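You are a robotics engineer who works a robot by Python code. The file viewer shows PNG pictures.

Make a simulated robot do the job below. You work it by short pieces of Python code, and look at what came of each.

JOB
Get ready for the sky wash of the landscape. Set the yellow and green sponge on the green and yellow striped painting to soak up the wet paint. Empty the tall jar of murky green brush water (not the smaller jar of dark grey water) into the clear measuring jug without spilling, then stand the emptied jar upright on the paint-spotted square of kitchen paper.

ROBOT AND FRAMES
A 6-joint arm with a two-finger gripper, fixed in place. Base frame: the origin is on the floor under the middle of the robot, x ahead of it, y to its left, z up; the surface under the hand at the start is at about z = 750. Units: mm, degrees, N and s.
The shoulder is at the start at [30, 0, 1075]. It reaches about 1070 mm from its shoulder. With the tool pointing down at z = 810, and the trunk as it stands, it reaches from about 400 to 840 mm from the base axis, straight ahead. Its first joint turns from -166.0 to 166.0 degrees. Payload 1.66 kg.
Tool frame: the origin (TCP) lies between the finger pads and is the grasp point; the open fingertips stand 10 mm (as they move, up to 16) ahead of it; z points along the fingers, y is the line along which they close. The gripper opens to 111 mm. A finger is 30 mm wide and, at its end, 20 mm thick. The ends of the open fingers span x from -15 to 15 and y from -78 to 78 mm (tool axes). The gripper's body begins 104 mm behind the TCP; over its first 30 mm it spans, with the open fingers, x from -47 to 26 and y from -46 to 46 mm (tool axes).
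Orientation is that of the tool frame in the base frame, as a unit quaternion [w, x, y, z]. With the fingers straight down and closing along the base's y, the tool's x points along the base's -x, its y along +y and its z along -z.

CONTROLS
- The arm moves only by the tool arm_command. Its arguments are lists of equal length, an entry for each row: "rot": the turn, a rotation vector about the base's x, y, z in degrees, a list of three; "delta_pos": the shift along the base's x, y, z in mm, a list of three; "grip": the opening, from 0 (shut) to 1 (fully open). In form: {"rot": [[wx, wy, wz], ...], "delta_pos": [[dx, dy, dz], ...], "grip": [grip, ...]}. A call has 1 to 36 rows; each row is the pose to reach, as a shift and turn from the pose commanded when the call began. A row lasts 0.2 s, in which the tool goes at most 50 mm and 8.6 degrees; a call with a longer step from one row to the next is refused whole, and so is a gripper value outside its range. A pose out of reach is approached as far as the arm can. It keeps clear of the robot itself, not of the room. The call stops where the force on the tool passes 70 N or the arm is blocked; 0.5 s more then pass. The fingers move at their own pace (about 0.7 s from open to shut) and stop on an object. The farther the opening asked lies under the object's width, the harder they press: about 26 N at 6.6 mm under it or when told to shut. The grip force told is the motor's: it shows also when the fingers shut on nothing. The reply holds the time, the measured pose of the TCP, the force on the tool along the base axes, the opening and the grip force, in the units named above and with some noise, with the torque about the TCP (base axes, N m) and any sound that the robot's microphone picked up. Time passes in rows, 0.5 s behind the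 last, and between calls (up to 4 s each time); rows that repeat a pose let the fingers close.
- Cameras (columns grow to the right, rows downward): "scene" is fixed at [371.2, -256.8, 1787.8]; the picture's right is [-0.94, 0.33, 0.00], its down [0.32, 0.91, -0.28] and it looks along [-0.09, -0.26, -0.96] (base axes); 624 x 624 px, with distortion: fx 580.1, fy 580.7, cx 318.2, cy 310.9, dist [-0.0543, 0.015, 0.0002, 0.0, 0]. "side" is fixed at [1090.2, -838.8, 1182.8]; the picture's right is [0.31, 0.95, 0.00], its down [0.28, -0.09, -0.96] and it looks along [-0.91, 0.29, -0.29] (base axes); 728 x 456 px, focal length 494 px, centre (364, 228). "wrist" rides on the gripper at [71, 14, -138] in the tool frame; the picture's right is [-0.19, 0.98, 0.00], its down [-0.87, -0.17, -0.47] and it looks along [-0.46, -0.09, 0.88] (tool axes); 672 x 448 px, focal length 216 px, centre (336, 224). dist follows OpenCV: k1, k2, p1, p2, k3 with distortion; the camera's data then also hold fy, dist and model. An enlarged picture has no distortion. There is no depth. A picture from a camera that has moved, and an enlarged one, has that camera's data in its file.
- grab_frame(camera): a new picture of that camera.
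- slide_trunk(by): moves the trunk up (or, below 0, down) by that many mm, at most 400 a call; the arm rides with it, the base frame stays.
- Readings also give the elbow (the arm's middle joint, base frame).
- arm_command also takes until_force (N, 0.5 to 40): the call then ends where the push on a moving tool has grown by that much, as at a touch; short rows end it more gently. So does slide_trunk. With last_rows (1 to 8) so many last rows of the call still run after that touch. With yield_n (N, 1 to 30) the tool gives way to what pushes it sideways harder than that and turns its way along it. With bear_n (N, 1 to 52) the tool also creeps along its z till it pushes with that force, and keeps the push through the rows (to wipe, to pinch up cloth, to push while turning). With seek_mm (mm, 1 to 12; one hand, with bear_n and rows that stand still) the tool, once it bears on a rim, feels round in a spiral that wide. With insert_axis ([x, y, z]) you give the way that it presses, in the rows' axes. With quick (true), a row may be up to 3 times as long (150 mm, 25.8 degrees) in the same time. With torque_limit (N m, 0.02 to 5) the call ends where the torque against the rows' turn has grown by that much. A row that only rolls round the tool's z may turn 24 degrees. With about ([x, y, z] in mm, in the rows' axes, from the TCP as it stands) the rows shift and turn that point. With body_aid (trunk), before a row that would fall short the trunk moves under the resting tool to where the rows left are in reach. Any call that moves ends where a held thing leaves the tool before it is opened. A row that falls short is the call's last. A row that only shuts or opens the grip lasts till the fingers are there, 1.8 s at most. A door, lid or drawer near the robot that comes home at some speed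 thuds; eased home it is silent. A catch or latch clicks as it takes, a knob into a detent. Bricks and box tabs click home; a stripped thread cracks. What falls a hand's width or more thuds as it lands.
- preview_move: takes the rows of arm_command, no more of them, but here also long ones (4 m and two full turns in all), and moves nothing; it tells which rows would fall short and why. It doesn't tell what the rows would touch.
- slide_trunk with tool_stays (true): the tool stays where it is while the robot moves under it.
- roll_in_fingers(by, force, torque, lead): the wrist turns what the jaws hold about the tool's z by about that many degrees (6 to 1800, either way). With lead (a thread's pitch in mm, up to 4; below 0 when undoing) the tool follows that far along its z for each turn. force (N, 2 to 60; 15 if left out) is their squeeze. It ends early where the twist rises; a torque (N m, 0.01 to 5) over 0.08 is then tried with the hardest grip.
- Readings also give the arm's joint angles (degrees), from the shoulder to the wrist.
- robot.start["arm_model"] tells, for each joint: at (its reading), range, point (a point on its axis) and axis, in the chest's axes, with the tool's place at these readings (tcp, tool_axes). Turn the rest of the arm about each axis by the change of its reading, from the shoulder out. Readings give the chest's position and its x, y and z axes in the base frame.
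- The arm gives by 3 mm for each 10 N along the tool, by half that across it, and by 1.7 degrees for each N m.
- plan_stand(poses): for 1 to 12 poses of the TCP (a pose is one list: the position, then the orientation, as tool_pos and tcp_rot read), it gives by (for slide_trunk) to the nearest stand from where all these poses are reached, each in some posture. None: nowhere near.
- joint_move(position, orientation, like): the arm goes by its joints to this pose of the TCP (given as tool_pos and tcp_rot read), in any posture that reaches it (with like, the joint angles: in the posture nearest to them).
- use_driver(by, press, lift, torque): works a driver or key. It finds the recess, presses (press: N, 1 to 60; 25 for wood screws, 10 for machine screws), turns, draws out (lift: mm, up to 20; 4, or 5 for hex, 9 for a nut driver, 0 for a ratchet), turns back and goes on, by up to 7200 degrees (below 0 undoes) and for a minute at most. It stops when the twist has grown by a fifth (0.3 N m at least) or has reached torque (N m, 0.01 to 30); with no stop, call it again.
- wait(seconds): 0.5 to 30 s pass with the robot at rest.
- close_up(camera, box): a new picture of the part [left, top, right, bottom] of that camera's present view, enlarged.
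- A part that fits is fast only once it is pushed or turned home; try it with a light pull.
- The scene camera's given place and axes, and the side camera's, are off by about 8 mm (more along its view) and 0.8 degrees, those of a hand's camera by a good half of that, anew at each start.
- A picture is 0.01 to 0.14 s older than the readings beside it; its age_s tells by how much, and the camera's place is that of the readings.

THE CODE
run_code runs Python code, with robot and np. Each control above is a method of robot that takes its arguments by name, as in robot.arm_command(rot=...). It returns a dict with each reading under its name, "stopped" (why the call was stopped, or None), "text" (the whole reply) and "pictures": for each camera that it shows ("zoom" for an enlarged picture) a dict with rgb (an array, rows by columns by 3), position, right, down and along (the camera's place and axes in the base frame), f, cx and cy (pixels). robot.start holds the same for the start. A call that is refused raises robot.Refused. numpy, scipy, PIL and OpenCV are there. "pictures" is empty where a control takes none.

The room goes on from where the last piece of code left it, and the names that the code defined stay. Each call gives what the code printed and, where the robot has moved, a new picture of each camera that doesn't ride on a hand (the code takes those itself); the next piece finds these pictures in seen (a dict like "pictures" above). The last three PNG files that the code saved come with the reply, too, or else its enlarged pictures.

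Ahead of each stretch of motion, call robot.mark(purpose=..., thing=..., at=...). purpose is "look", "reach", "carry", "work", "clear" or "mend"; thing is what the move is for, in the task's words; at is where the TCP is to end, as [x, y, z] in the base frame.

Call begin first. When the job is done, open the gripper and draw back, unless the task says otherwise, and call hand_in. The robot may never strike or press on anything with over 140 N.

Request:
begin()

```text
The code runs in /workdir/runs/start0.
clock: 0.0
tool_pos: [91.1, -358.8, 1251.8]
tcp_rot: [0.0, 0.0, 1.0, 0.0]
wrist_force: [0.4, -0.5, 0.2]
ft_torque: [0.0, 0.0, 0.02]
opening: 110.8
grip_force: 0.1
joint angles: [80.2, -11.8, 0.0, 79.8, 0.0, 90.0, -80.1]
elbow: [18.8, 75.4, 1440.8]
trunk travel left (down, up): [-72.0, 518.0]
chest position: [-0.1, -0.7, 1075.5]
chest axes: [[1.0, -0.0004, 0.0], [0.0004, 1.0, 0.0], [0.0, 0.0, 1.0]]
at 0 s; pictures: scene, side
```

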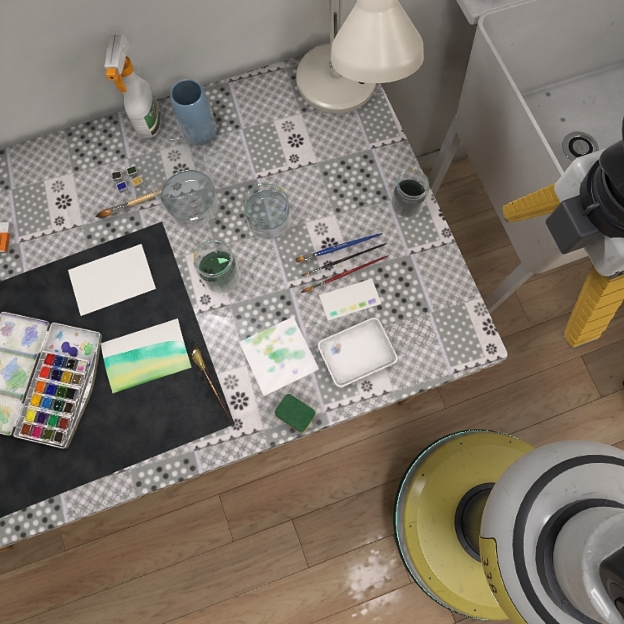

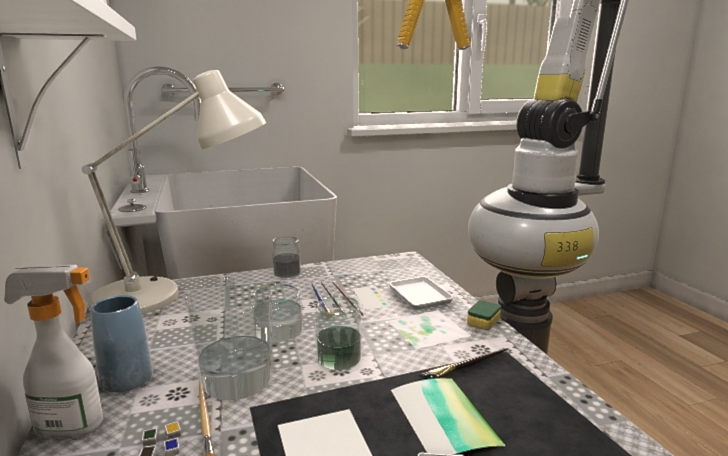

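```python
import numpy as np, cv2
from PIL import Image
print(robot.start.keys())
print(robot.start['arm_model'])
for k,v in robot.start['pictures'].items():
    print(k,{a:b for a,b in v.items() if a!='rgb'})
def save(p,name):
    Image.fromarray(p['rgb'] if isinstance(p,dict) else p).save(name)
z1=robot.close_up(camera='scene',box=[140,140,320,320])['pictures']['zoom']; save(z1,'z1.png')
z2=robot.close_up(camera='side',box=[170,250,390,410])['pictures']['zoom']; save(z2,'z2.png')
w=robot.grab_frame(camera='wrist')['pictures']['wrist']; save(w,'w.png')
for p in (z1,z2,w): print(p['rgb'].shape,{a:b for a,b in p.items() if a!='rgb'})
```

```text
dict_keys(['stopped', 'text', 'clock', 'tool_pos', 'tcp_rot', 'wrist_force', 'ft_torque', 'opening', 'grip_force', 'joint angles', 'elbow', 'trunk travel left (down, up)', 'chest position', 'chest axes', 'pictures', 'arm_model'])
{'at': [80.15, -11.84, 0.0, 79.81, -0.01, 90.0, -80.13], 'range': [[-164.0, 164.0], [-52.0, 84.0], [0.0, 0.0], [28.0, 167.0], [-164.0, 164.0], [-115.0, 115.0], [-172.0, 172.0]], 'point': [[30.0, 0.0, -167.5], [30.0, 0.0, 0.0], [26.1, 22.7, 109.9], [16.9, 75.7, 366.4], [75.0, -259.5, 427.6], [92.2, -358.0, 427.6], [92.1, -358.0, 362.6]], 'axis': [[0.0, 0.0, -1.0], [0.0, 0.0, 0.0], [0.0, 0.0, 0.0], [0.0, 0.0, 0.0], [0.1711, -0.9853, 0.0], [0.9853, 0.1711, -0.0001], [-0.0001, 0.0, -1.0]], 'slides': [False, False, False, False, False, False, False], 'tcp': [92.1, -358.0, 177.7], 'tool_axes': [[-1.0, 0.0004, 0.0001], [0.0004, 1.0, 0.0], [-0.0001, 0.0, -1.0]]}
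scene {'position': array([ 371.2, -256.8, 1787.8]), 'right': array([-0.9428,  0.3333,  0.    ]), 'down': array([ 0.3202,  0.9058, -0.2776]), 'along': array([-0.0925, -0.2617, -0.9607]), 'f': 580.1, 'cx': 318.2, 'cy': 310.9, 'fy': 580.7, 'dist': array([-0.0543,  0.015 ,  0.0002,  0.    ,  0.    ]), 'model': 'radial', 'age_s': 0.048}
wrist {'position': array([  22.6, -345.3, 1391.9]), 'right': array([ 1.910e-01,  9.816e-01, -8.000e-04]), 'down': array([ 0.8661, -0.1681,  0.4707]), 'along': array([ 0.462 , -0.0906, -0.8823]), 'f': 216.3, 'cx': 336.0, 'cy': 224.0, 'age_s': 0.042}
side {'position': array([1090.2, -838.8, 1182.8]), 'right': array([0.3079, 0.9514, 0.    ]), 'down': array([ 0.2754, -0.0891, -0.9572]), 'along': array([-0.9107,  0.2947, -0.2894]), 'f': 493.8, 'cx': 364.0, 'cy': 228.0, 'age_s': 0.023}
(624, 624, 3) {'position': array([ 371.2, -256.8, 1787.8]), 'right': array([-0.9428,  0.3333,  0.    ]), 'down': array([ 0.3202,  0.9058, -0.2776]), 'along': array([-0.0925, -0.2617, -0.9607]), 'f': 1990.9, 'cx': 617.6, 'cy': 592.1, 'age_s': 0.048}
(456, 728, 3) {'position': array([1090.2, -838.8, 1182.8]), 'right': array([0.3079, 0.9514, 0.    ]), 'down': array([ 0.2754, -0.0891, -0.9572]), 'along': array([-0.9107,  0.2947, -0.2894]), 'f': 1407.4, 'cx': 603.4, 'cy': -62.7, 'age_s': 0.023}
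(448, 672, 3) {'position': array([  22.6, -345.3, 1391.9]), 'right': array([ 1.910e-01,  9.816e-01, -8.000e-04]), 'down': array([ 0.8661, -0.1681,  0.4707]), 'along': array([ 0.462 , -0.0906, -0.8823]), 'f': 216.3, 'cx': 336.0, 'cy': 224.0, 'age_s': 0.042}
at 0 s; pictures: z1.png, z2.png, w.png
```

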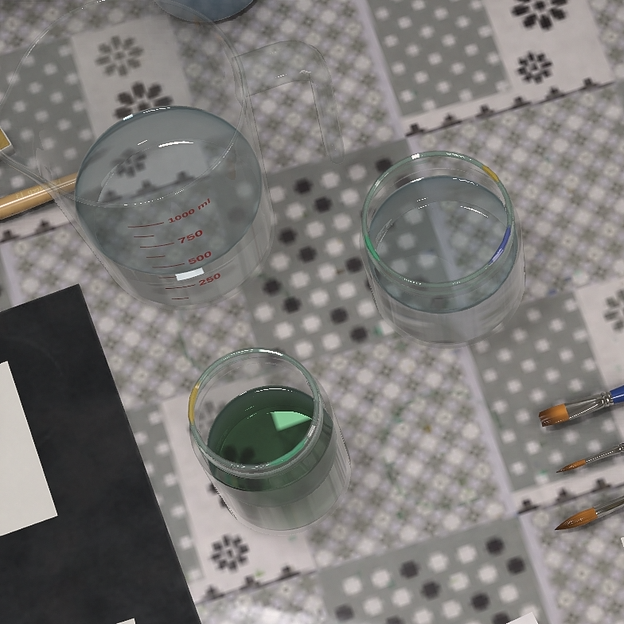

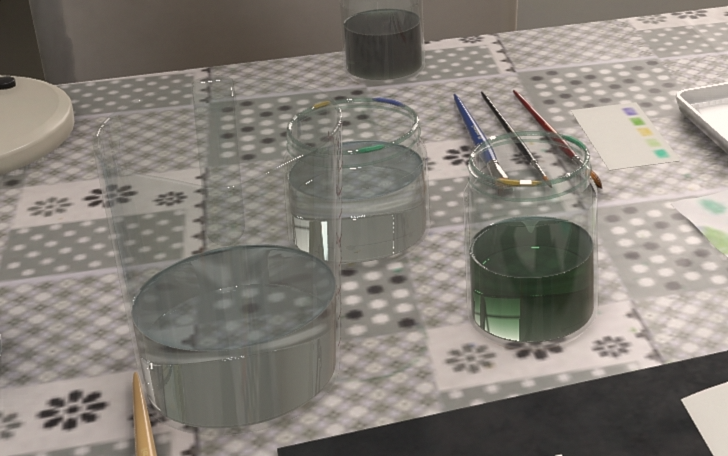

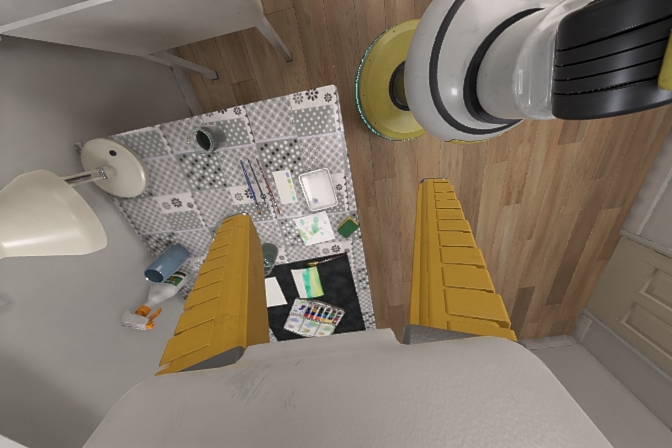

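```python
P0=robot.start['pictures']
def ray(p,u,v):
    x=(u-p['cx'])/p['f']; y=(v-p['cy'])/p.get('fy',p['f'])
    if 'dist' in p:
        K=np.array([[p['f'],0,p['cx']],[0,p['fy'],p['cy']],[0,0,1.]])
        x,y=cv2.undistortPoints(np.array([[[u,v]]],float),K,np.array(p['dist']))[0,0]
    d=x*np.array(p['right'])+y*np.array(p['down'])+np.array(p['along'])
    return np.array(p['position'],float),d/np.linalg.norm(d)
def onz(p,u,v,z):
    o,d=ray(p,u,v); return o+d*(z-o[2])/d[2]
def proj(p,X):
    X=np.atleast_2d(X)-p['position']
    z=X@p['along']; x=X@p['right']/z; y=X@p['down']/z
    if 'dist' in p:
        k1,k2,p1,p2,k3=p['dist']; r2=x*x+y*y; s=1+k1*r2+k2*r2*r2
        x,y=x*s+2*p1*x*y+p2*(r2+2*x*x), y*s+p1*(r2+2*y*y)+2*p2*x*y
    return np.c_[p['cx']+p['f']*x,p['cy']+p.get('fy',p['f'])*y]
def tri(*obs):
    A=np.zeros((3,3));b=np.zeros(3);rs=[]
    for p,u,v in obs:
        o,d=ray(p,u,v); M=np.eye(3)-np.outer(d,d); A+=M;b+=M@o;rs.append((o,M))
    X=np.linalg.solve(A,b)
    return X,[round(float(np.linalg.norm(M@(X-o))),1) for o,M in rs]
def zoom(cam,box,name,s=1.5):
    p=robot.close_up(camera=cam,box=box)['pictures']['zoom']
    save(p,name); return p
zj_s=zoom('scene',[125,120,255,250],'a.png')
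zj_d=zoom('side',[160,265,384,405],'b.png')
zs_d=zoom('side',[380,280,540,380],'c.png')
```

```text
at 0 s; pictures: a.png, b.png, c.png
```

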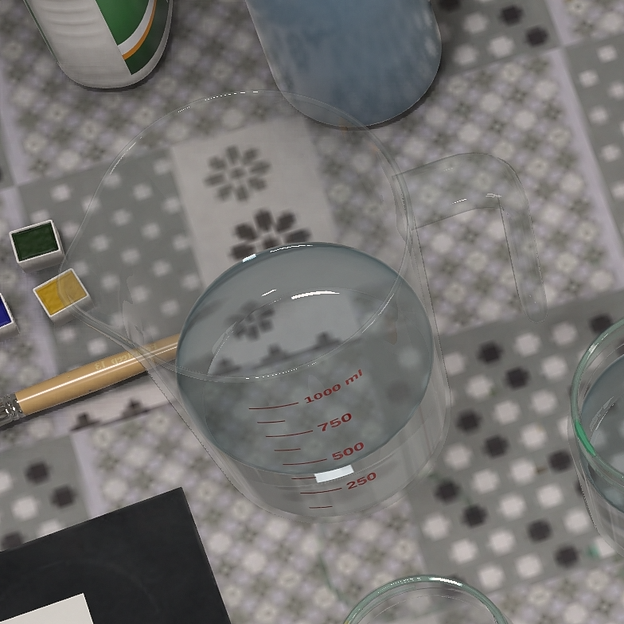

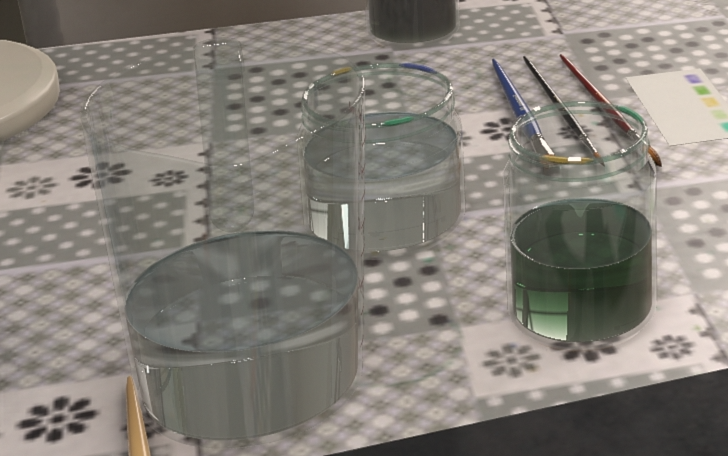

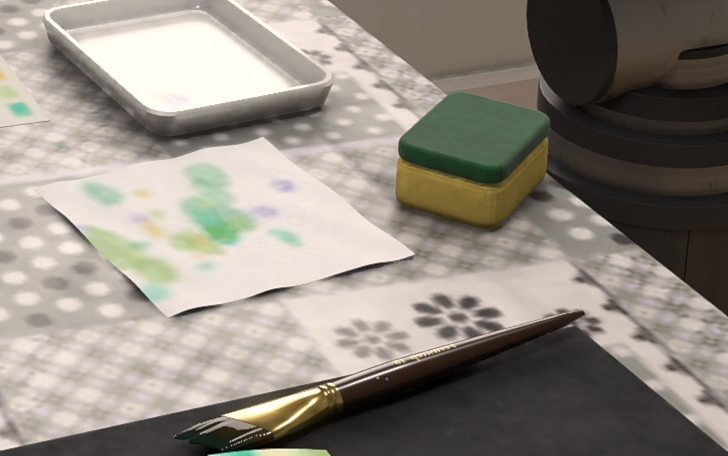

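```python
zs_s=zoom('scene',[215,310,345,440],'a.png')
zp_s=zoom('scene',[85,290,215,420],'b.png')
zp_d=zoom('side',[370,356,530,456],'c.png')
```

```text
at 0 s; pictures: a.png, b.png, c.png
```

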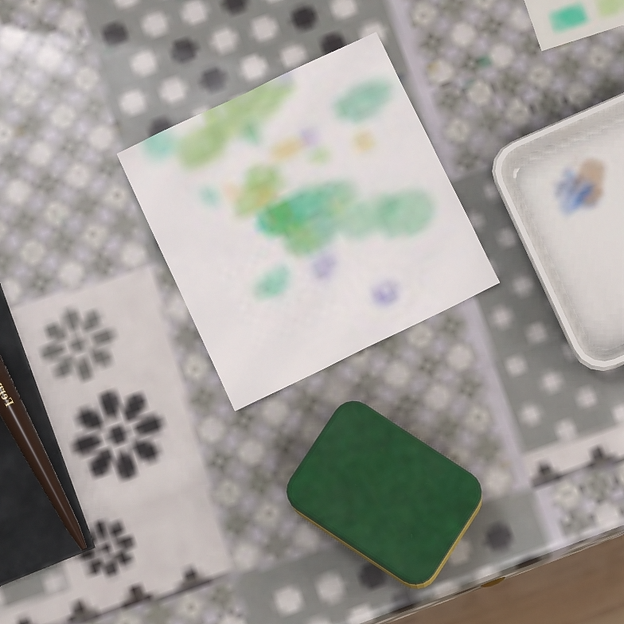

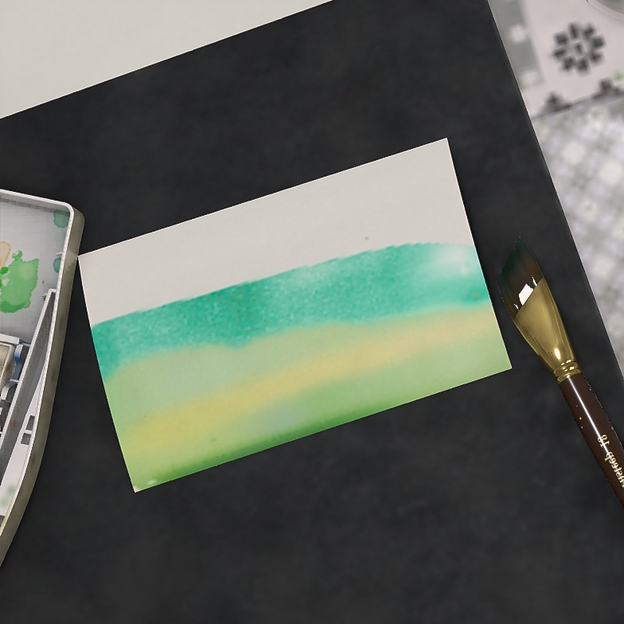

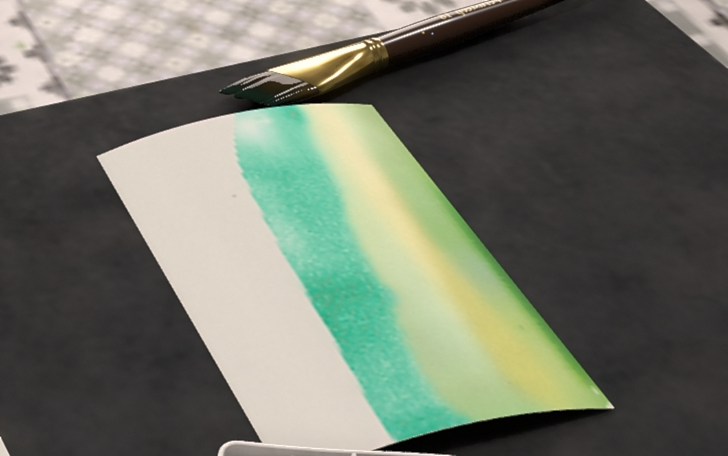

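```python
pairs={'k1':((zs_s,117,154),(zs_d,169,316)),'k2':((zs_s,377,32),(zs_d,36,187)),'k3':((zs_s,500,283),(zs_d,263,137)),'k4':((zs_s,235,411),(zs_d,415,256)),
'p1':((zp_s,447,138),(zp_d,96,156)),'p2':((zp_s,512,368),(zp_d,372,105)),'p3':((zp_s,135,492),(zp_d,614,407)),'dot':((zp_s,367,238),(zp_d,234,196)),
'brushend':((zs_s,88,549),(zs_d,583,314)),'swatch':((zs_s,542,50),(zs_d,49,122))}
for k,(a,b) in pairs.items():
    X,e=tri(a,b); print(k,X.round(1),e,onz(*a,750).round(1),onz(*b,750).round(1))
zw1=zoom('wrist',[270,190,390,270],'a.png')
zw2=zoom('wrist',[250,245,370,325],'b.png')
zw3=zoom('wrist',[170,70,380,210],'c.png')
```

```text
k1 [ 427.6 -531.2  753.3] [0.6, 0.6] [ 428.  -531.6  750. ] [ 422.  -529.3  750. ]
k2 [ 318.7 -543.   753.7] [0.4, 0.4] [ 318.3 -544.3  750. ] [ 312.5 -540.2  750. ]
k3 [ 306.4 -434.8  753.7] [0.0, 0.0] [ 306.2 -435.4  750. ] [ 299.6 -431.3  750. ]
k4 [ 415.2 -423.   752.6] [0.7, 0.7] [ 415.7 -422.8  750. ] [ 410.7 -421.   750. ]
p1 [ 521.3 -612.4  754.6] [1.4, 1.4] [ 522.6 -612.7  750. ] [ 514.1 -611.   750. ]
p2 [ 522.4 -516.1  754.1] [1.4, 1.4] [ 523.8 -516.   750. ] [ 516.  -514.1  750. ]
p3 [ 668.7 -518.9  754.3] [2.7, 2.7] [ 671.6 -517.8  750. ] [ 662.8 -517.7  750. ]
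dot [ 560.2 -582.4  759.9] [1.6, 1.6] [ 562.8 -584.1  750. ] [ 546.5 -577.6  750. ]
brushend [ 480.9 -392.3  758.8] [1.1, 1.1] [ 482.5 -392.6  750. ] [ 467.6 -383.8  750. ]
swatch [ 260.8 -515.3  751.8] [0.5, 0.5] [ 260.4 -516.2  750. ] [ 257.7 -513.6  750. ]
at 0 s; pictures: a.png, b.png, c.png
```

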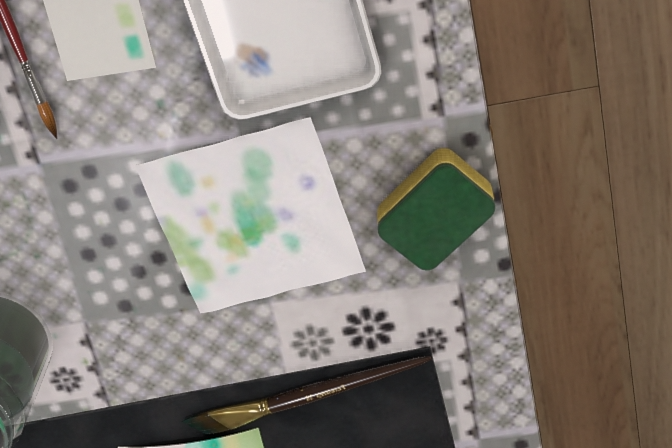

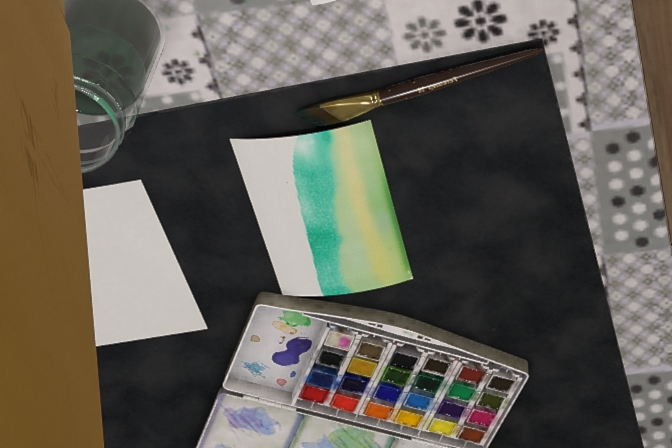

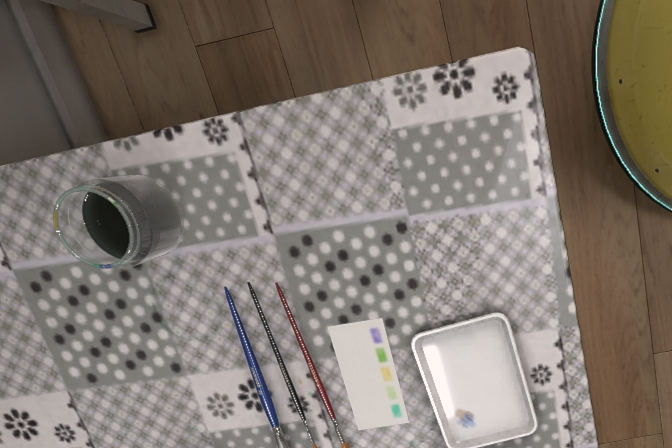

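```python
wp={'k1':(zw1,201,313),'k2':(zw1,139,164),'k3':(zw1,311,117),'k4':(zw1,366,271),'swatch':(zw1,156,68),'brushend':(zw1,429,357),
'p1':(zw2,230,139),'p2':(zw2,371,120),'p3':(zw2,413,279),'dot':(zw2,287,182)}
for k,c in wp.items():
    X,e=tri(*pairs[k]); X3,e3=tri(*pairs[k],c)
    print(k,X.round(1),onz(*c,X[2]).round(1),X3.round(1),e3)
zg_s=zoom('scene',[165,215,269,319],'a.png')
zg_d=zoom('side',[278,298,400,374],'b.png')
zj_d2=zoom('side',[170,265,292,341],'c.png')
```

```text
k1 [ 427.6 -531.2  753.3] [ 422.9 -532.2  753.3] [ 426.  -531.7  751.7] [2.0, 1.0, 2.2]
k2 [ 318.7 -543.   753.7] [ 313.5 -541.2  753.7] [ 316.6 -542.6  751.6] [2.2, 1.0, 2.0]
k3 [ 306.4 -434.8  753.7] [ 303.1 -434.9  753.7] [ 305.1 -434.8  752.5] [1.3, 0.8, 1.4]
k4 [ 415.2 -423.   752.6] [ 412.6 -424.   752.6] [ 414.4 -423.3  751.7] [1.4, 0.6, 1.4]
swatch [ 260.8 -515.3  751.8] [ 257.2 -515.2  751.8] [ 259.2 -515.3  750.5] [1.4, 1.1, 1.5]
brushend [ 480.9 -392.3  758.8] [ 479.9 -396.1  758.8] [ 480.8 -393.7  758.6] [2.3, 0.6, 2.6]
p1 [ 521.3 -612.4  754.6] [ 516.1 -614.2  754.6] [ 519.7 -613.3  753. ] [2.9, 1.1, 2.8]
p2 [ 522.4 -516.1  754.1] [ 518.8 -517.5  754.1] [ 521.5 -516.7  752.9] [2.3, 0.9, 1.9]
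p3 [ 668.7 -518.9  754.3] [ 666.1 -521.5  754.3] [ 668.2 -519.9  753.7] [3.8, 1.7, 2.3]
dot [ 560.2 -582.4  759.9] [ 555.4 -584.6  759.9] [ 558.9 -583.4  758.5] [3.0, 1.1, 2.7]
at 0 s; pictures: a.png, b.png, c.png
```

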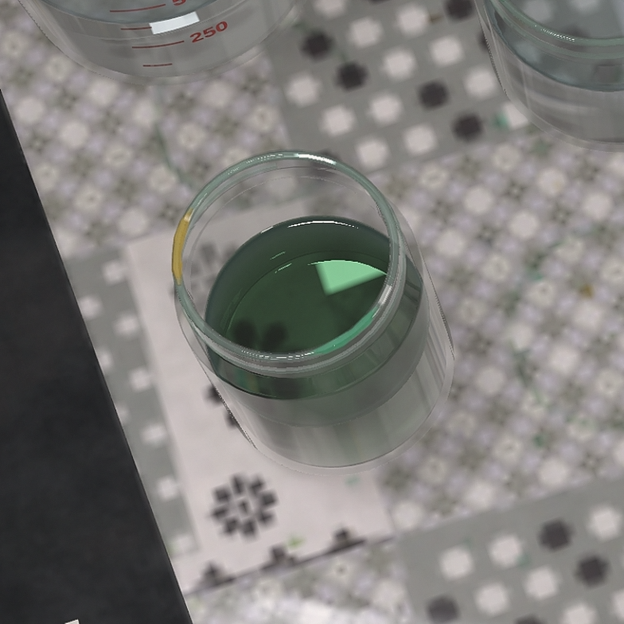

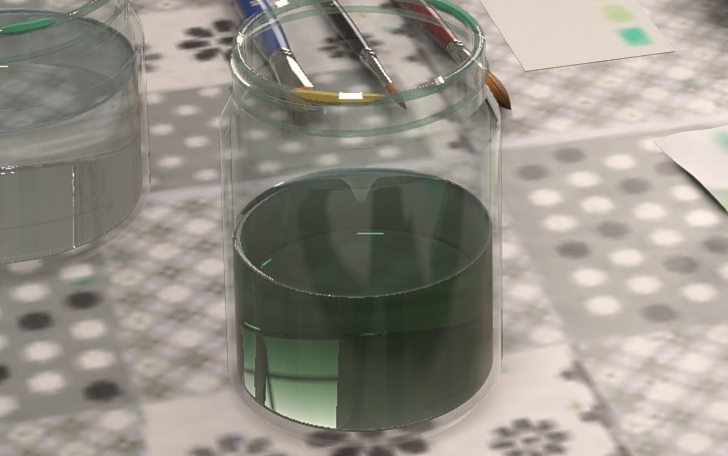

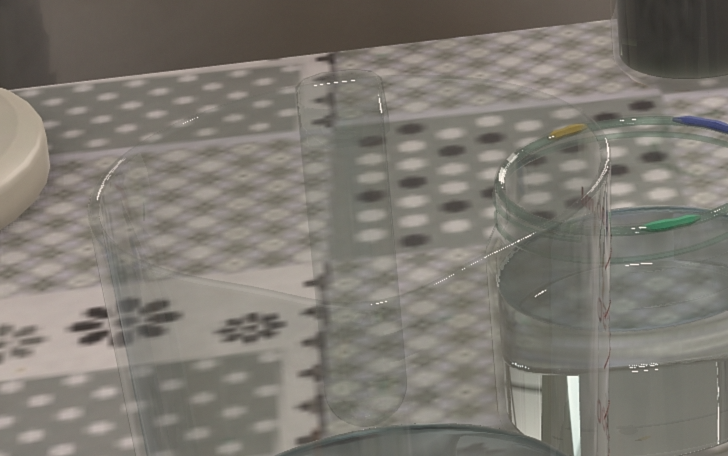

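```python
from scipy.optimize import least_squares
def circ(c,r,n=360):
    t=np.linspace(0,2*np.pi,n); return np.c_[c[0]+r*np.cos(t),c[1]+r*np.sin(t),np.full(n,c[2])]
def fitc(obs,x0,zfix=None):
    def res(x):
        out=[]
        for p,pts in obs:
            z=x[2] if zfix is None else zfix
            for u,v in pts:
                X=onz(p,u,v,z); out.append(np.linalg.norm(X[:2]-x[:2])-x[3])
        return out
    s=least_squares(res,x0); return s.x.round(1),np.round(np.abs(s.fun).max(),1)
print('jar rim',fitc([(zg_s,[(173,262),(190,205),(235,165),(295,151),(350,166),(388,205),(401,255),(385,310),(340,350),(280,362),(220,346),(185,308)]),(zg_d,[(231,55),(250,82),(300,101),(350,105),(420,96),(470,65),(486,35)]),(zj_d,[(578,101),(509,136),(648,127),(570,164)])],[460,-700,850,35]))
print('jar water',fitc([(zg_s,[(206,320),(225,265),(270,227),(320,216),(370,228),(422,300),(400,360),(310,398),(240,384)]),(zg_d,[(234,243),(280,186),(360,170),(440,180),(492,222),(450,277),(360,297),(280,286)])],[460,-700,800,35]))
print('jar bottom',fitc([(zg_s,[(330,474),(280,465),(400,452),(440,410)]),(zg_d,[(360,444),(280,432),(440,428),(490,395)])],[460,-700,750,35]))
print('jug rim',fitc([(zj_s,[(250,91),(200,100),(135,143),(100,187),(330,108),(385,155),(410,225),(395,295),(350,346),(300,370),(250,379),(190,374)]),(zj_d2,[(97,198),(122,160),(190,121),(608,155),(590,196),(520,240),(440,282),(420,78),(540,98)])],[490,-820,900,60]))
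print('jug water',fitc([(zj_s,[(178,365),(200,300),(250,255),(310,242),(370,257),(415,297),(433,350),(415,415),(370,458),(300,474),(230,457),(190,412)]),(zj_d,[(127,303),(160,260),(250,232),(320,238),(358,273),(330,318),(240,350),(160,343)])],[490,-820,800,55]))
print('jug bottom',fitc([(zj_s,[(320,523),(260,510),(400,497),(440,450)]),(zj_d,[(230,441),(170,428),(320,420),(355,385)])],[490,-820,750,55]))
print('clear jar rim',fitc([(z1,[(363,228),(385,175),(435,152),(490,172),(515,220),(495,265),(435,287),(385,268)]),(zj_d,[(302,103),(340,68),(385,62),(435,69),(455,92),(410,123),(350,127)])],[350,-760,830,40]))
print('jug spout',onz(zj_s,60,290,900),'handle',onz(zj_s,515,175,890))
# sponge
for k,a,b,c in [('A',(350,392),(397,145),(376,222)),('B',(489,486),(450,88),(446,157)),('C',(424,594),(553,112),(498,204)),('D',(280,497),(503,176),(428,275))]:
    print(k,tri((zs_s,*a),(zs_d,*b),(zw1,*c)), onz(zs_s,*a,780))
```

```text
jar rim (array([ 421. , -664.1,  850.2,   33.1]), np.float64(2.0))
jar water (array([ 421.9, -665.8,  797.7,   32.5]), np.float64(5.5))
jar bottom (array([ 422.2, -665.2,  758.5,   38. ]), np.float64(0.2))
jug rim (array([ 431.9, -824.1,  895. ,   59.1]), np.float64(3.8))
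jug water (array([ 431.4, -822.6,  802.4,   50.6]), np.float64(2.0))
jug bottom (array([ 432.3, -819.9,  757.6,   48.4]), np.float64(1.3))
clear jar rim (array([ 300. , -742.6,  828.7,   40.5]), np.float64(2.9))
jug spout [ 501.58301986 -822.60271099  900.        ] handle [ 332.40630819 -818.93228031  890.        ]
A (array([ 370.41251764, -409.55387658,  774.99740633]), [3.1, 1.9, 3.1]) [ 372.89377558 -410.66795537  780.        ]
B (array([ 333.97417107, -362.11011454,  777.05580281]), [2.4, 1.2, 2.0]) [ 336.51298469 -361.87244623  780.        ]
C (array([ 369.01739692, -335.39505599,  778.00496235]), [2.6, 1.1, 2.5]) [ 371.04721546 -333.61376563  780.        ]
D (array([ 408.44578097, -384.03667235,  776.85660871]), [0.6, 0.8, 1.3]) [ 408.72169059 -383.23847736  780.        ]
at 0 s; pictures: none, as the robot has not moved
```

```python
def overlay(p,curves,name,s=1.5):
    im=cv2.resize(p['rgb'].copy(),None,fx=s,fy=s,interpolation=cv2.INTER_CUBIC)
    for C in curves:
        for u,v in proj(p,C):
            if abs(u)<5000 and abs(v)<5000: cv2.circle(im,(int(round((u+.5)*s-.5)),int(round((v+.5)*s-.5))),1,(255,0,0),-1)
    save(im,name)
cs=[circ([421,-664.1,850],33.1,60),circ([421.5,-665,755],36,60),circ([421.5,-665,832],36,60),circ([431.9,-823.5,895],59.1,90),circ([432,-822,753],50,90)]
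overlay(zj_s,cs,'a.png');overlay(zj_d,cs,'b.png');overlay(zg_s,cs,'c.png')
S,D=P0['scene'],P0['side']
print('blue cup top',tri((S,187,92),(D,115,305)))
print('spray top',tri((S,117,42),(D,20,270)),tri((S,112,73),(D,82,274)))
print('lamp shade top',tri((S,376,0),(D,208,75)))
print('lamp shade rim',tri((S,378,52),(D,232,135)))
print('lamp base',tri((S,336,75),(D,135,290)))
print('grey jar',tri((S,410,190),(D,286,240)))
print('table corner',tri((S,508,358),(D,417,251)))
print('wall edge',onz(S,0,150,750),onz(S,290,60,750),'front edge',onz(S,0,543,750))
```

```text
blue cup top (array([ 372.57459298, -980.5541898 ,  877.04303844]), [2.9, 2.9])
spray top (array([  459.35801396, -1053.08496176,   969.70455648]), [1.1, 1.1]) (array([ 482.22067512, -988.44030448,  968.08013959]), [3.3, 3.3])
lamp shade top (array([  96.88139657, -810.79310179, 1181.93163045]), [11.1, 11.1])
lamp shade rim (array([  89.61012309, -787.85824182, 1081.42865433]), [4.9, 4.9])
lamp base (array([  69.26748842, -998.82704871,  774.15460967]), [2.6, 2.6])
grey jar (array([  44.18937433, -679.51249682,  837.54082537]), [3.5, 3.5])
table corner (array([ -23.12794335, -336.38792549,  754.11414873]), [2.9, 2.9])
wall edge [  776.14458475 -1084.94684571   750.        ] [  141.3069593  -1089.31172448   750.        ] front edge [ 919.44570566 -332.58699557  750.        ]
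at 0 s; pictures: a.png, b.png, c.png
```

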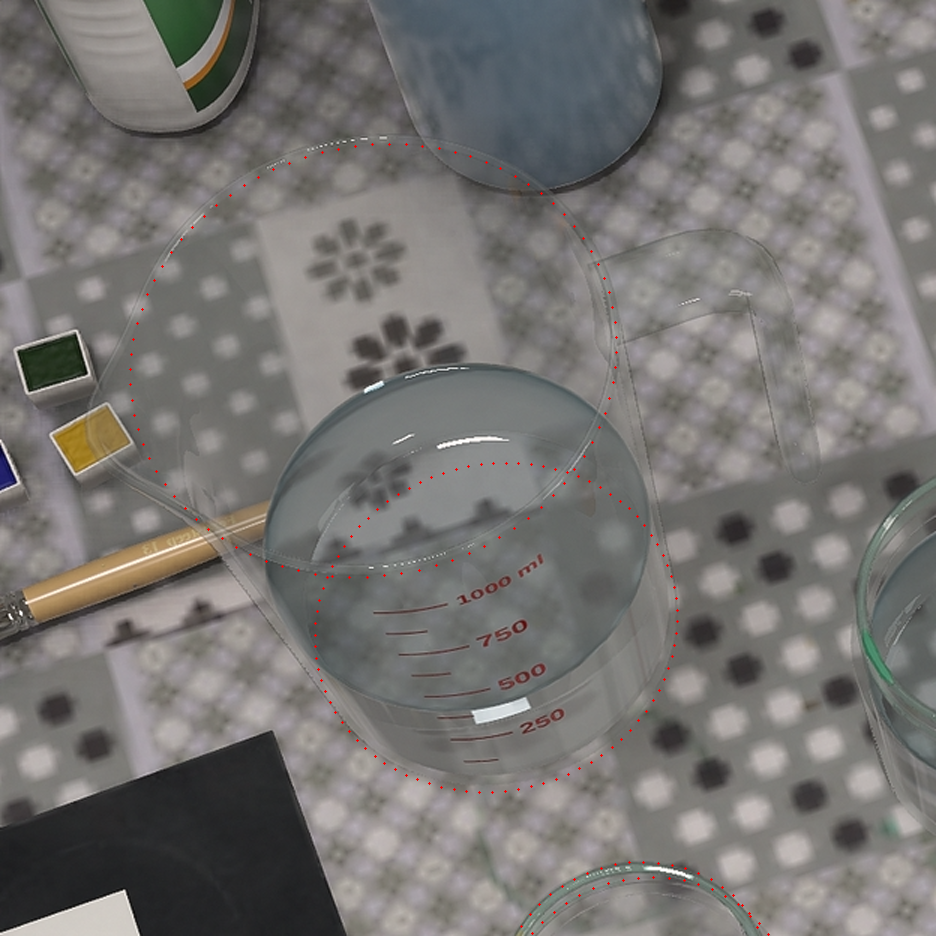

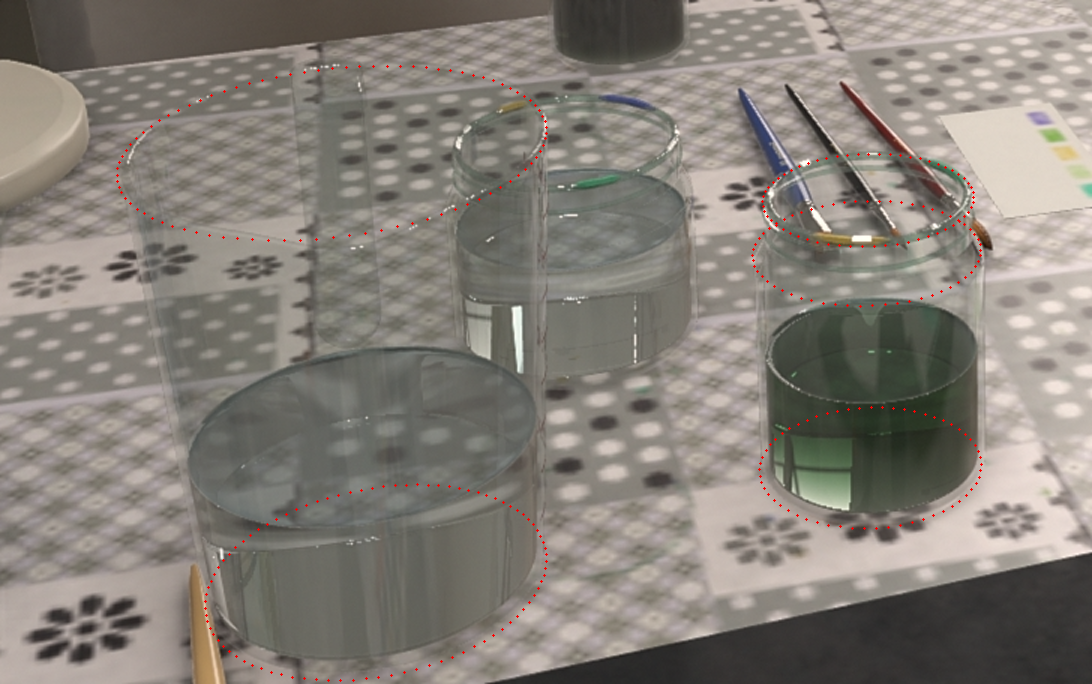

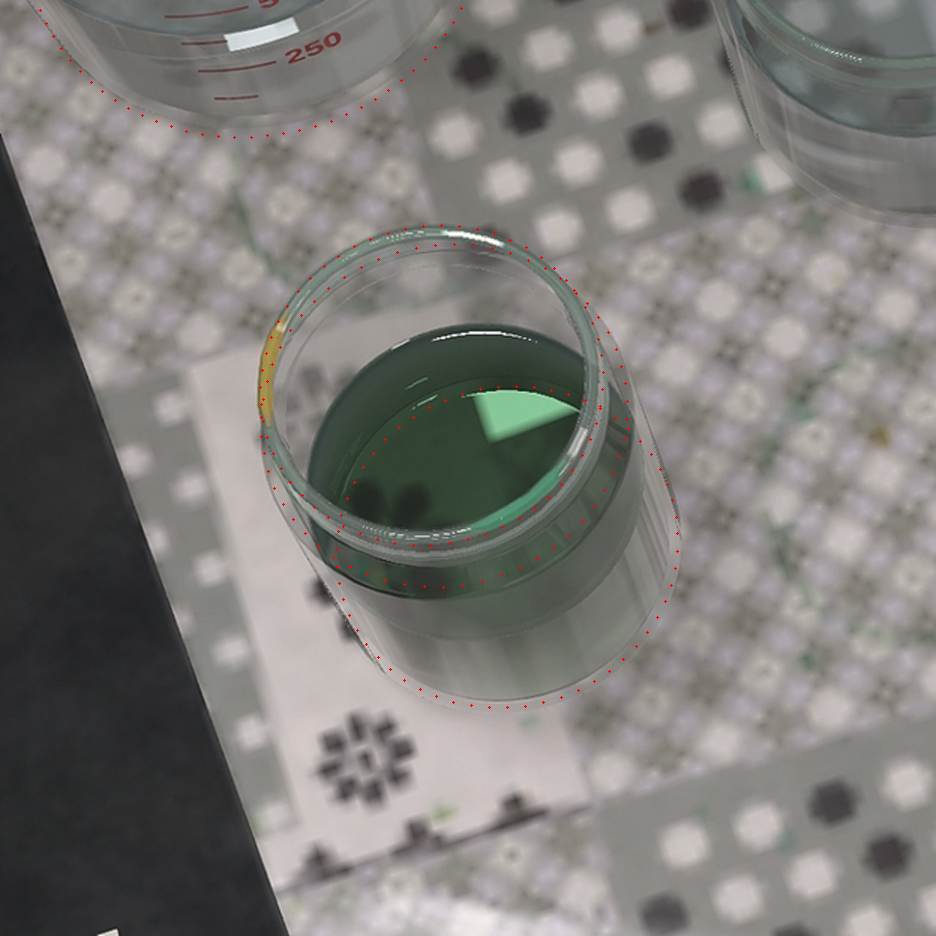

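```python
from scipy.spatial.transform import Rotation as Rot, Slerp
zh_s=zoom('scene',[424,140,624,360],'a.png')
zh_d=zoom('side',[370,0,500,80],'b.png')
zr_d=zoom('side',[400,0,700,300],'c.png')
r=robot.preview_move(rot=[[0,0,-53]],delta_pos=[[280,-14,-400]],grip=[0.7]); print(r)
```

```text
{'stopped': None, 'text': 'every row is in reach', 'every row is in reach': '', 'pictures': {}}
at 0 s; pictures: scene, side, a.png, b.png, c.png
```

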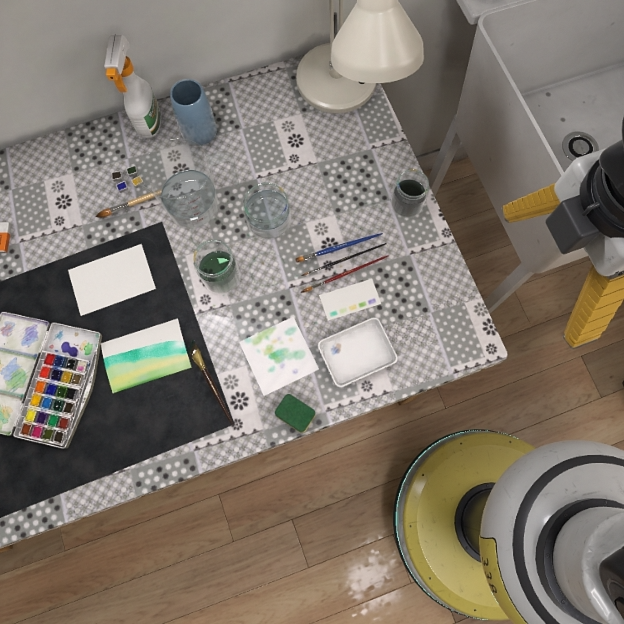

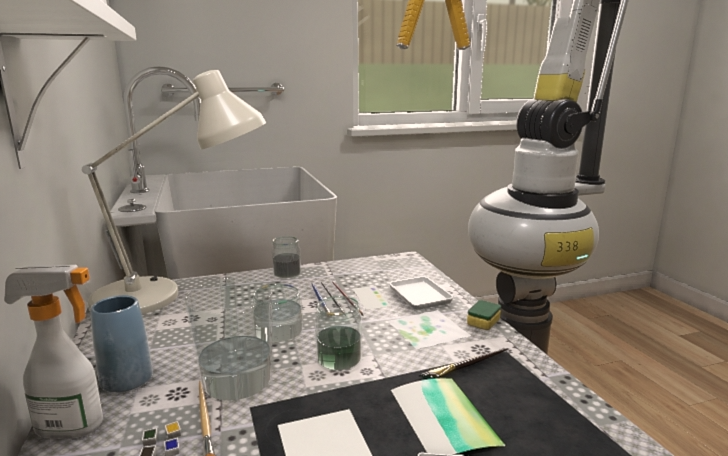

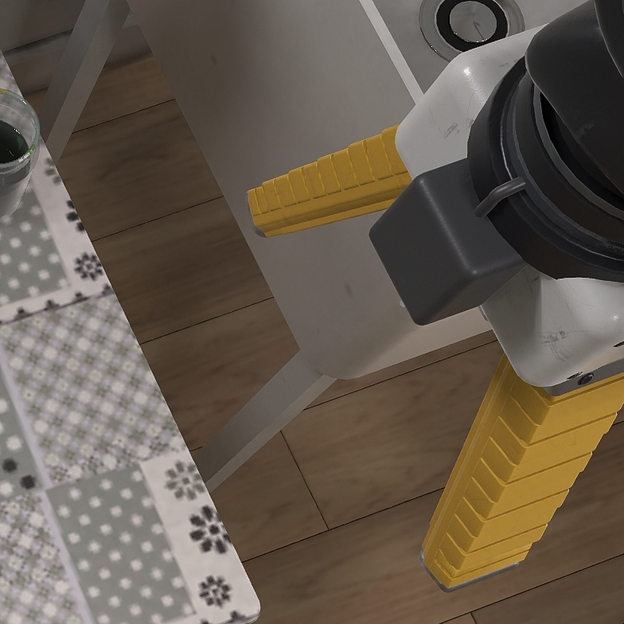

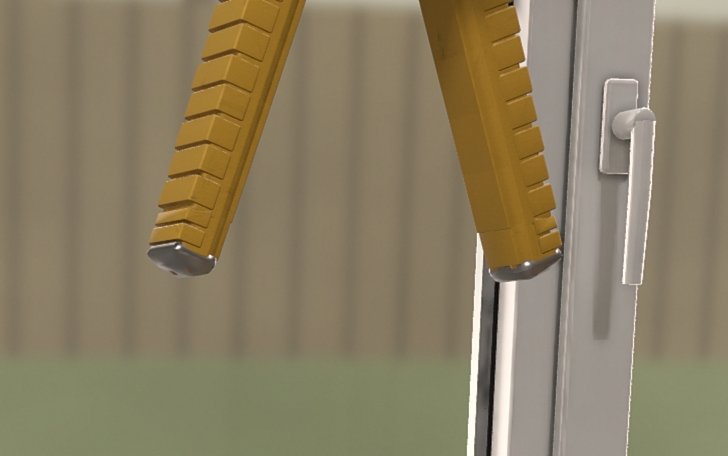

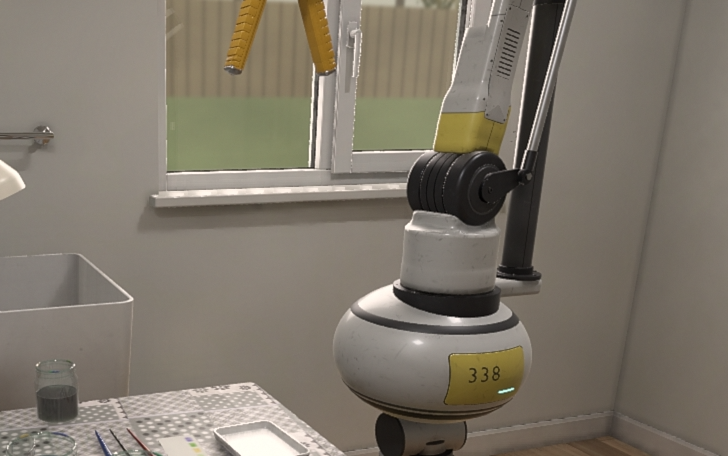

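```python
print('tips in side',proj(zh_d,np.array([[91.1,-358.8-66,1245],[91.1,-358.8+66,1245]])))
print('tips in scene',proj(zh_s,np.array([[91.1+15,-358.8+78,1250],[91.1-15,-358.8+78,1250],[91.1+15,-358.8-78,1250]])))
def q2R(q): return Rot.from_quat([q[1],q[2],q[3],q[0]])
def R2q(R): x,y,z,w=R.as_quat(); return [float(w),float(x),float(y),float(z)]
Rdown=q2R([0,0,1,0])
def Rz(a): return Rot.from_euler('z',a,degrees=True)
class St: pass
st=St(); st.p=np.array(robot.start['tool_pos'],float); st.R=Rdown; st.g=1.0
LOG=[]
def show(r):
    LOG.append(r)
    print({k:r[k] for k in r if k not in('text','pictures','chest axes')})
def rows_of(poses,p0=None,R0=None):
    p0=st.p if p0 is None else p0; R0=st.R if R0 is None else R0
    return dict(rot=[np.degrees((R*R0.inv()).as_rotvec()).round(3).tolist() for p,R,g in poses],delta_pos=[(np.array(p)-p0).round(2).tolist() for p,R,g in poses],grip=[float(round(g,3)) for p,R,g in poses])
def steps(poses):
    pp=[(st.p,st.R,st.g)]+list(poses)
    return max(np.linalg.norm(np.array(b[0])-a[0]) for a,b in zip(pp,pp[1:])),max(np.degrees((b[1]*a[1].inv()).magnitude()) for a,b in zip(pp,pp[1:]))
def run(poses,**kw):
    r=robot.arm_command(**rows_of(poses),**kw); show(r)
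    if r['stopped'] is None:
        st.p,st.R,st.g=np.array(poses[-1][0],float),poses[-1][1],poses[-1][2]
    else:
        st.p=np.array(r['tool_pos'],float); st.R=q2R(r['tcp_rot']); print(r['text'])
    print('err',(np.array(r['tool_pos'])-st.p).round(1),np.degrees((q2R(r['tcp_rot'])*st.R.inv()).as_rotvec()).round(2))
    return r
def ease(t): return 0.5-0.5*np.cos(np.pi*np.clip(t,0,1))
def bez(pts,s):
    pts=[np.array(p,float) for p in pts]
    while len(pts)>1: pts=[a+(b-a)*s for a,b in zip(pts,pts[1:])]
    return pts[0]
def path(ctrl,R1,g1,n,rwin=(0,1),gwin=(0,1),p0=None,R0=None,g0=None):
    p0=st.p if p0 is None else p0; R0=st.R if R0 is None else R0; g0=st.g if g0 is None else g0
    ss=np.linspace(0,1,400); C=np.array([bez([p0]+list(ctrl),s) for s in ss])
    L=np.r_[0,np.cumsum(np.linalg.norm(np.diff(C,axis=0),axis=1))]+ss*1e-6
    sl=Slerp([0,1],Rot.concatenate([R0,R1])); out=[]
    for i in range(1,n+1):
        t=i/n; l=ease(t)*L[-1]
        p=np.array([np.interp(l,L,C[:,k]) for k in range(3)])
        out.append((p,sl(float(ease((t-rwin[0])/(rwin[1]-rwin[0])))),g0+(g1-g0)*float(np.clip((t-gwin[0])/(gwin[1]-gwin[0]),0,1))))
    return out
Rsp=Rz(-53)*Rdown
def Rside(head,pitch,camtop=False):
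    h=np.array([np.cos(np.radians(head)),np.sin(np.radians(head)),0]); p=np.radians(pitch)
    z=h*np.cos(p)-np.array([0,0,np.sin(p)]); x=-(h*np.sin(p)+np.array([0,0,np.cos(p)]))
    if camtop: x=-x
    return Rot.from_matrix(np.c_[x,np.cross(z,x),z])
print(robot.plan_stand(poses=[[370,-373,770]+R2q(Rsp),[594,-560,775]+R2q(Rdown),[594,-560,850]+R2q(Rdown)])['text'])
ps=path([[300,-365,1150],[370,-373,960],[370,-373,840]],Rsp,0.7,19,gwin=(0.3,0.6))
print(steps(ps),robot.preview_move(**rows_of(ps))['text'])
```

```text
tips in side [[201.6675013  263.31268138]
 [522.85361257 269.86732812]]
tips in scene [[444.40695595 611.16641732]
 [523.946104   582.29268718]
 [251.84325374 213.90261418]]
by: None
(np.float64(43.21299235392216), np.float64(4.3767053100336115)) every row is in reach
at 0 s; pictures: scene, side
```

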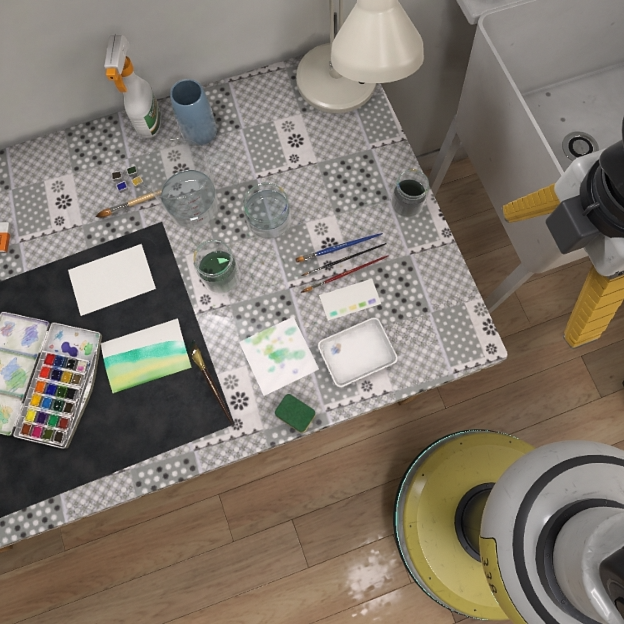

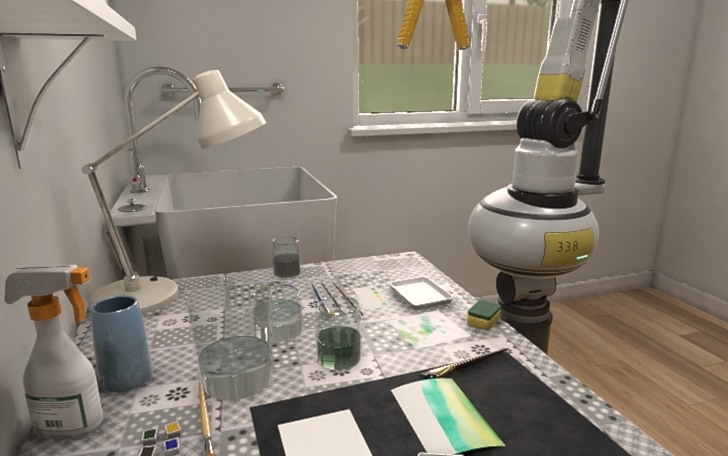

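```python
def lean(R,p,a):
    rad=np.array([p[0]-30,p[1],0.]);rad/=np.linalg.norm(rad)
    return Rot.from_rotvec(np.cross(rad,[0,0,1])*np.radians(a))*R
for p,R in [([370,-373,770],Rsp),([594,-560,775],Rdown),([594,-560,850],Rdown),([594,-560,775],lean(Rdown,[594,-560],8)),([585,-556,775],Rdown)]:
    print(p,R.as_matrix()[:,2].round(2),robot.plan_stand(poses=[p+R2q(R)])['text'],'|',robot.preview_move(**rows_of([(np.array([370,-373,840]),Rsp,.7),(np.array(p),R,.7)]))['text'])
for pit in (15,20,25,30,35,45):
  for p,hd in (([421,-665,805],-59.5),([366,-483,805],-55),([326,-426,850],-55)):
    print(pit,p,robot.plan_stand(poses=[p+R2q(Rside(hd,pit))])['text'],robot.plan_stand(poses=[p+R2q(Rside(hd,pit,True))])['text'],robot.plan_stand(poses=[p+R2q(Rside(hd-30,pit,True))])['text'])
```

```text
[370, -373, 770] [ 0.  0. -1.] by: 0.0 | every row is in reach
[594, -560, 775] [ 0.  0. -1.] by: None | every row is in reach
[594, -560, 850] [ 0.  0. -1.] by: None | every row is in reach
[594, -560, 775] [ 0.1  -0.1  -0.99] by: 0.0 | every row is in reach
[585, -556, 775] [ 0.  0. -1.] by: None | every row is in reach
15 [421, -665, 805] by: 0.0 by: None by: 0.0
15 [366, -483, 805] by: None by: None by: None
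15 [326, -426, 850] by: None by: None by: None
20 [421, -665, 805] by: 0.0 by: None by: 0.0
20 [366, -483, 805] by: None by: None by: None
20 [326, -426, 850] by: None by: None by: None
25 [421, -665, 805] by: 0.0 by: None by: 0.0
25 [366, -483, 805] by: None by: None by: None
25 [326, -426, 850] by: None by: None by: None
30 [421, -665, 805] by: 0.0 by: None by: 0.0
30 [366, -483, 805] by: None by: None by: None
30 [326, -426, 850] by: None by: None by: None
35 [421, -665, 805] by: 0.0 by: None by: 0.0
35 [366, -483, 805] by: None by: None by: None
35 [326, -426, 850] by: None by: None by: None
45 [421, -665, 805] by: 0.0 by: None by: 0.0
45 [366, -483, 805] by: None by: None by: None
45 [326, -426, 850] by: None by: None by: None
at 0 s; pictures: scene, side
```

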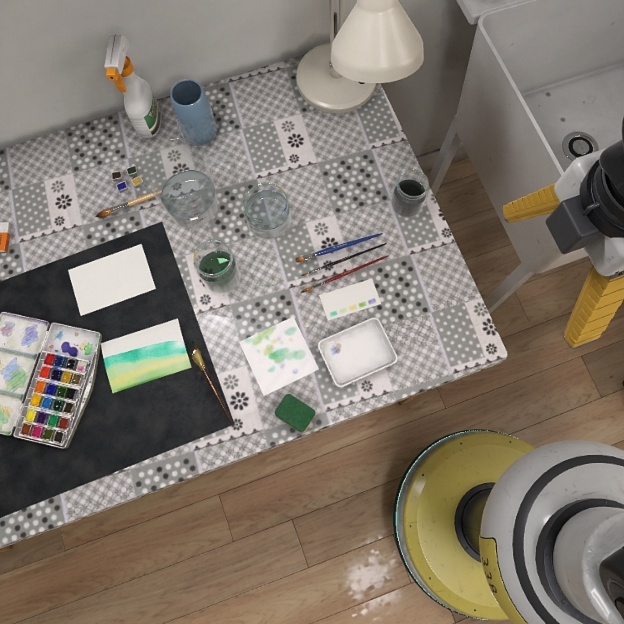

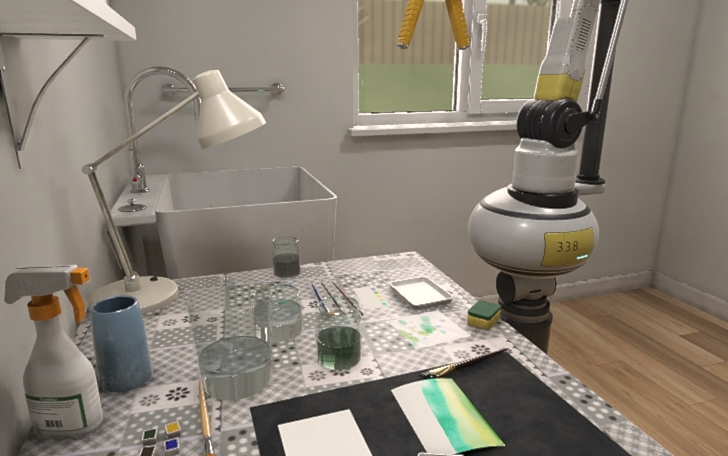

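```python
Rpl=Rot.from_euler('y',-10,degrees=True)*Rdown
Rsp=Rz(-53)*Rpl
print(Rsp.as_matrix().round(2),robot.plan_stand(poses=[[370,-373,772]+R2q(Rsp),[594,-560,780]+R2q(Rpl),[590,-560,850]+R2q(Rpl)])['text'])
pre=np.array([370,-373,773])-60*Rsp.as_matrix()[:,2]
ps=path([[300,-362,1150],pre-120*Rsp.as_matrix()[:,2],pre],Rsp,0.7,19,gwin=(0.3,0.6))
t=robot.preview_move(**rows_of(ps))['text'];print(steps(ps),t)
if t.startswith('every'):
    robot.mark(purpose='reach',thing='yellow and green sponge',at=[370,-373,773])
    r=run(ps)
    w1=robot.grab_frame(camera='wrist')['pictures']['wrist']; save(w1,'a.png')
    d1=zoom('side',[380,220,580,345],'b.png')
```

```text
[[-0.59  0.8   0.1 ]
 [ 0.79  0.6  -0.14]
 [-0.17  0.   -0.98]] by: 0.0
(np.float64(43.280023631776366), np.float64(4.44838473079515)) every row is in reach
{'stopped': None, 'clock': 4.2, 'tool_pos': [364.4, -363.1, 833.3], 'tcp_rot': [0.076, 0.444, 0.892, -0.039], 'wrist_force': [0.7, -0.3, -0.5], 'ft_torque': [0.03, 0.0, -0.03], 'opening': 78.7, 'grip_force': 0.8, 'joint angles': [46.8, 32.5, 0.0, 154.2, -1.2, 80.2, 6.2], 'elbow': [167.2, -146.6, 1389.9], "joints allow a turn about the tool's z of": [160.0, -170.0], 'trunk travel left (down, up)': [-72.0, 518.0], 'chest position': [-0.0, -0.7, 1075.5]}
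err [0.7 1.6 1.2] [0.09 0.22 0.07]
at 4 s; pictures: scene, side, a.png, b.png
```

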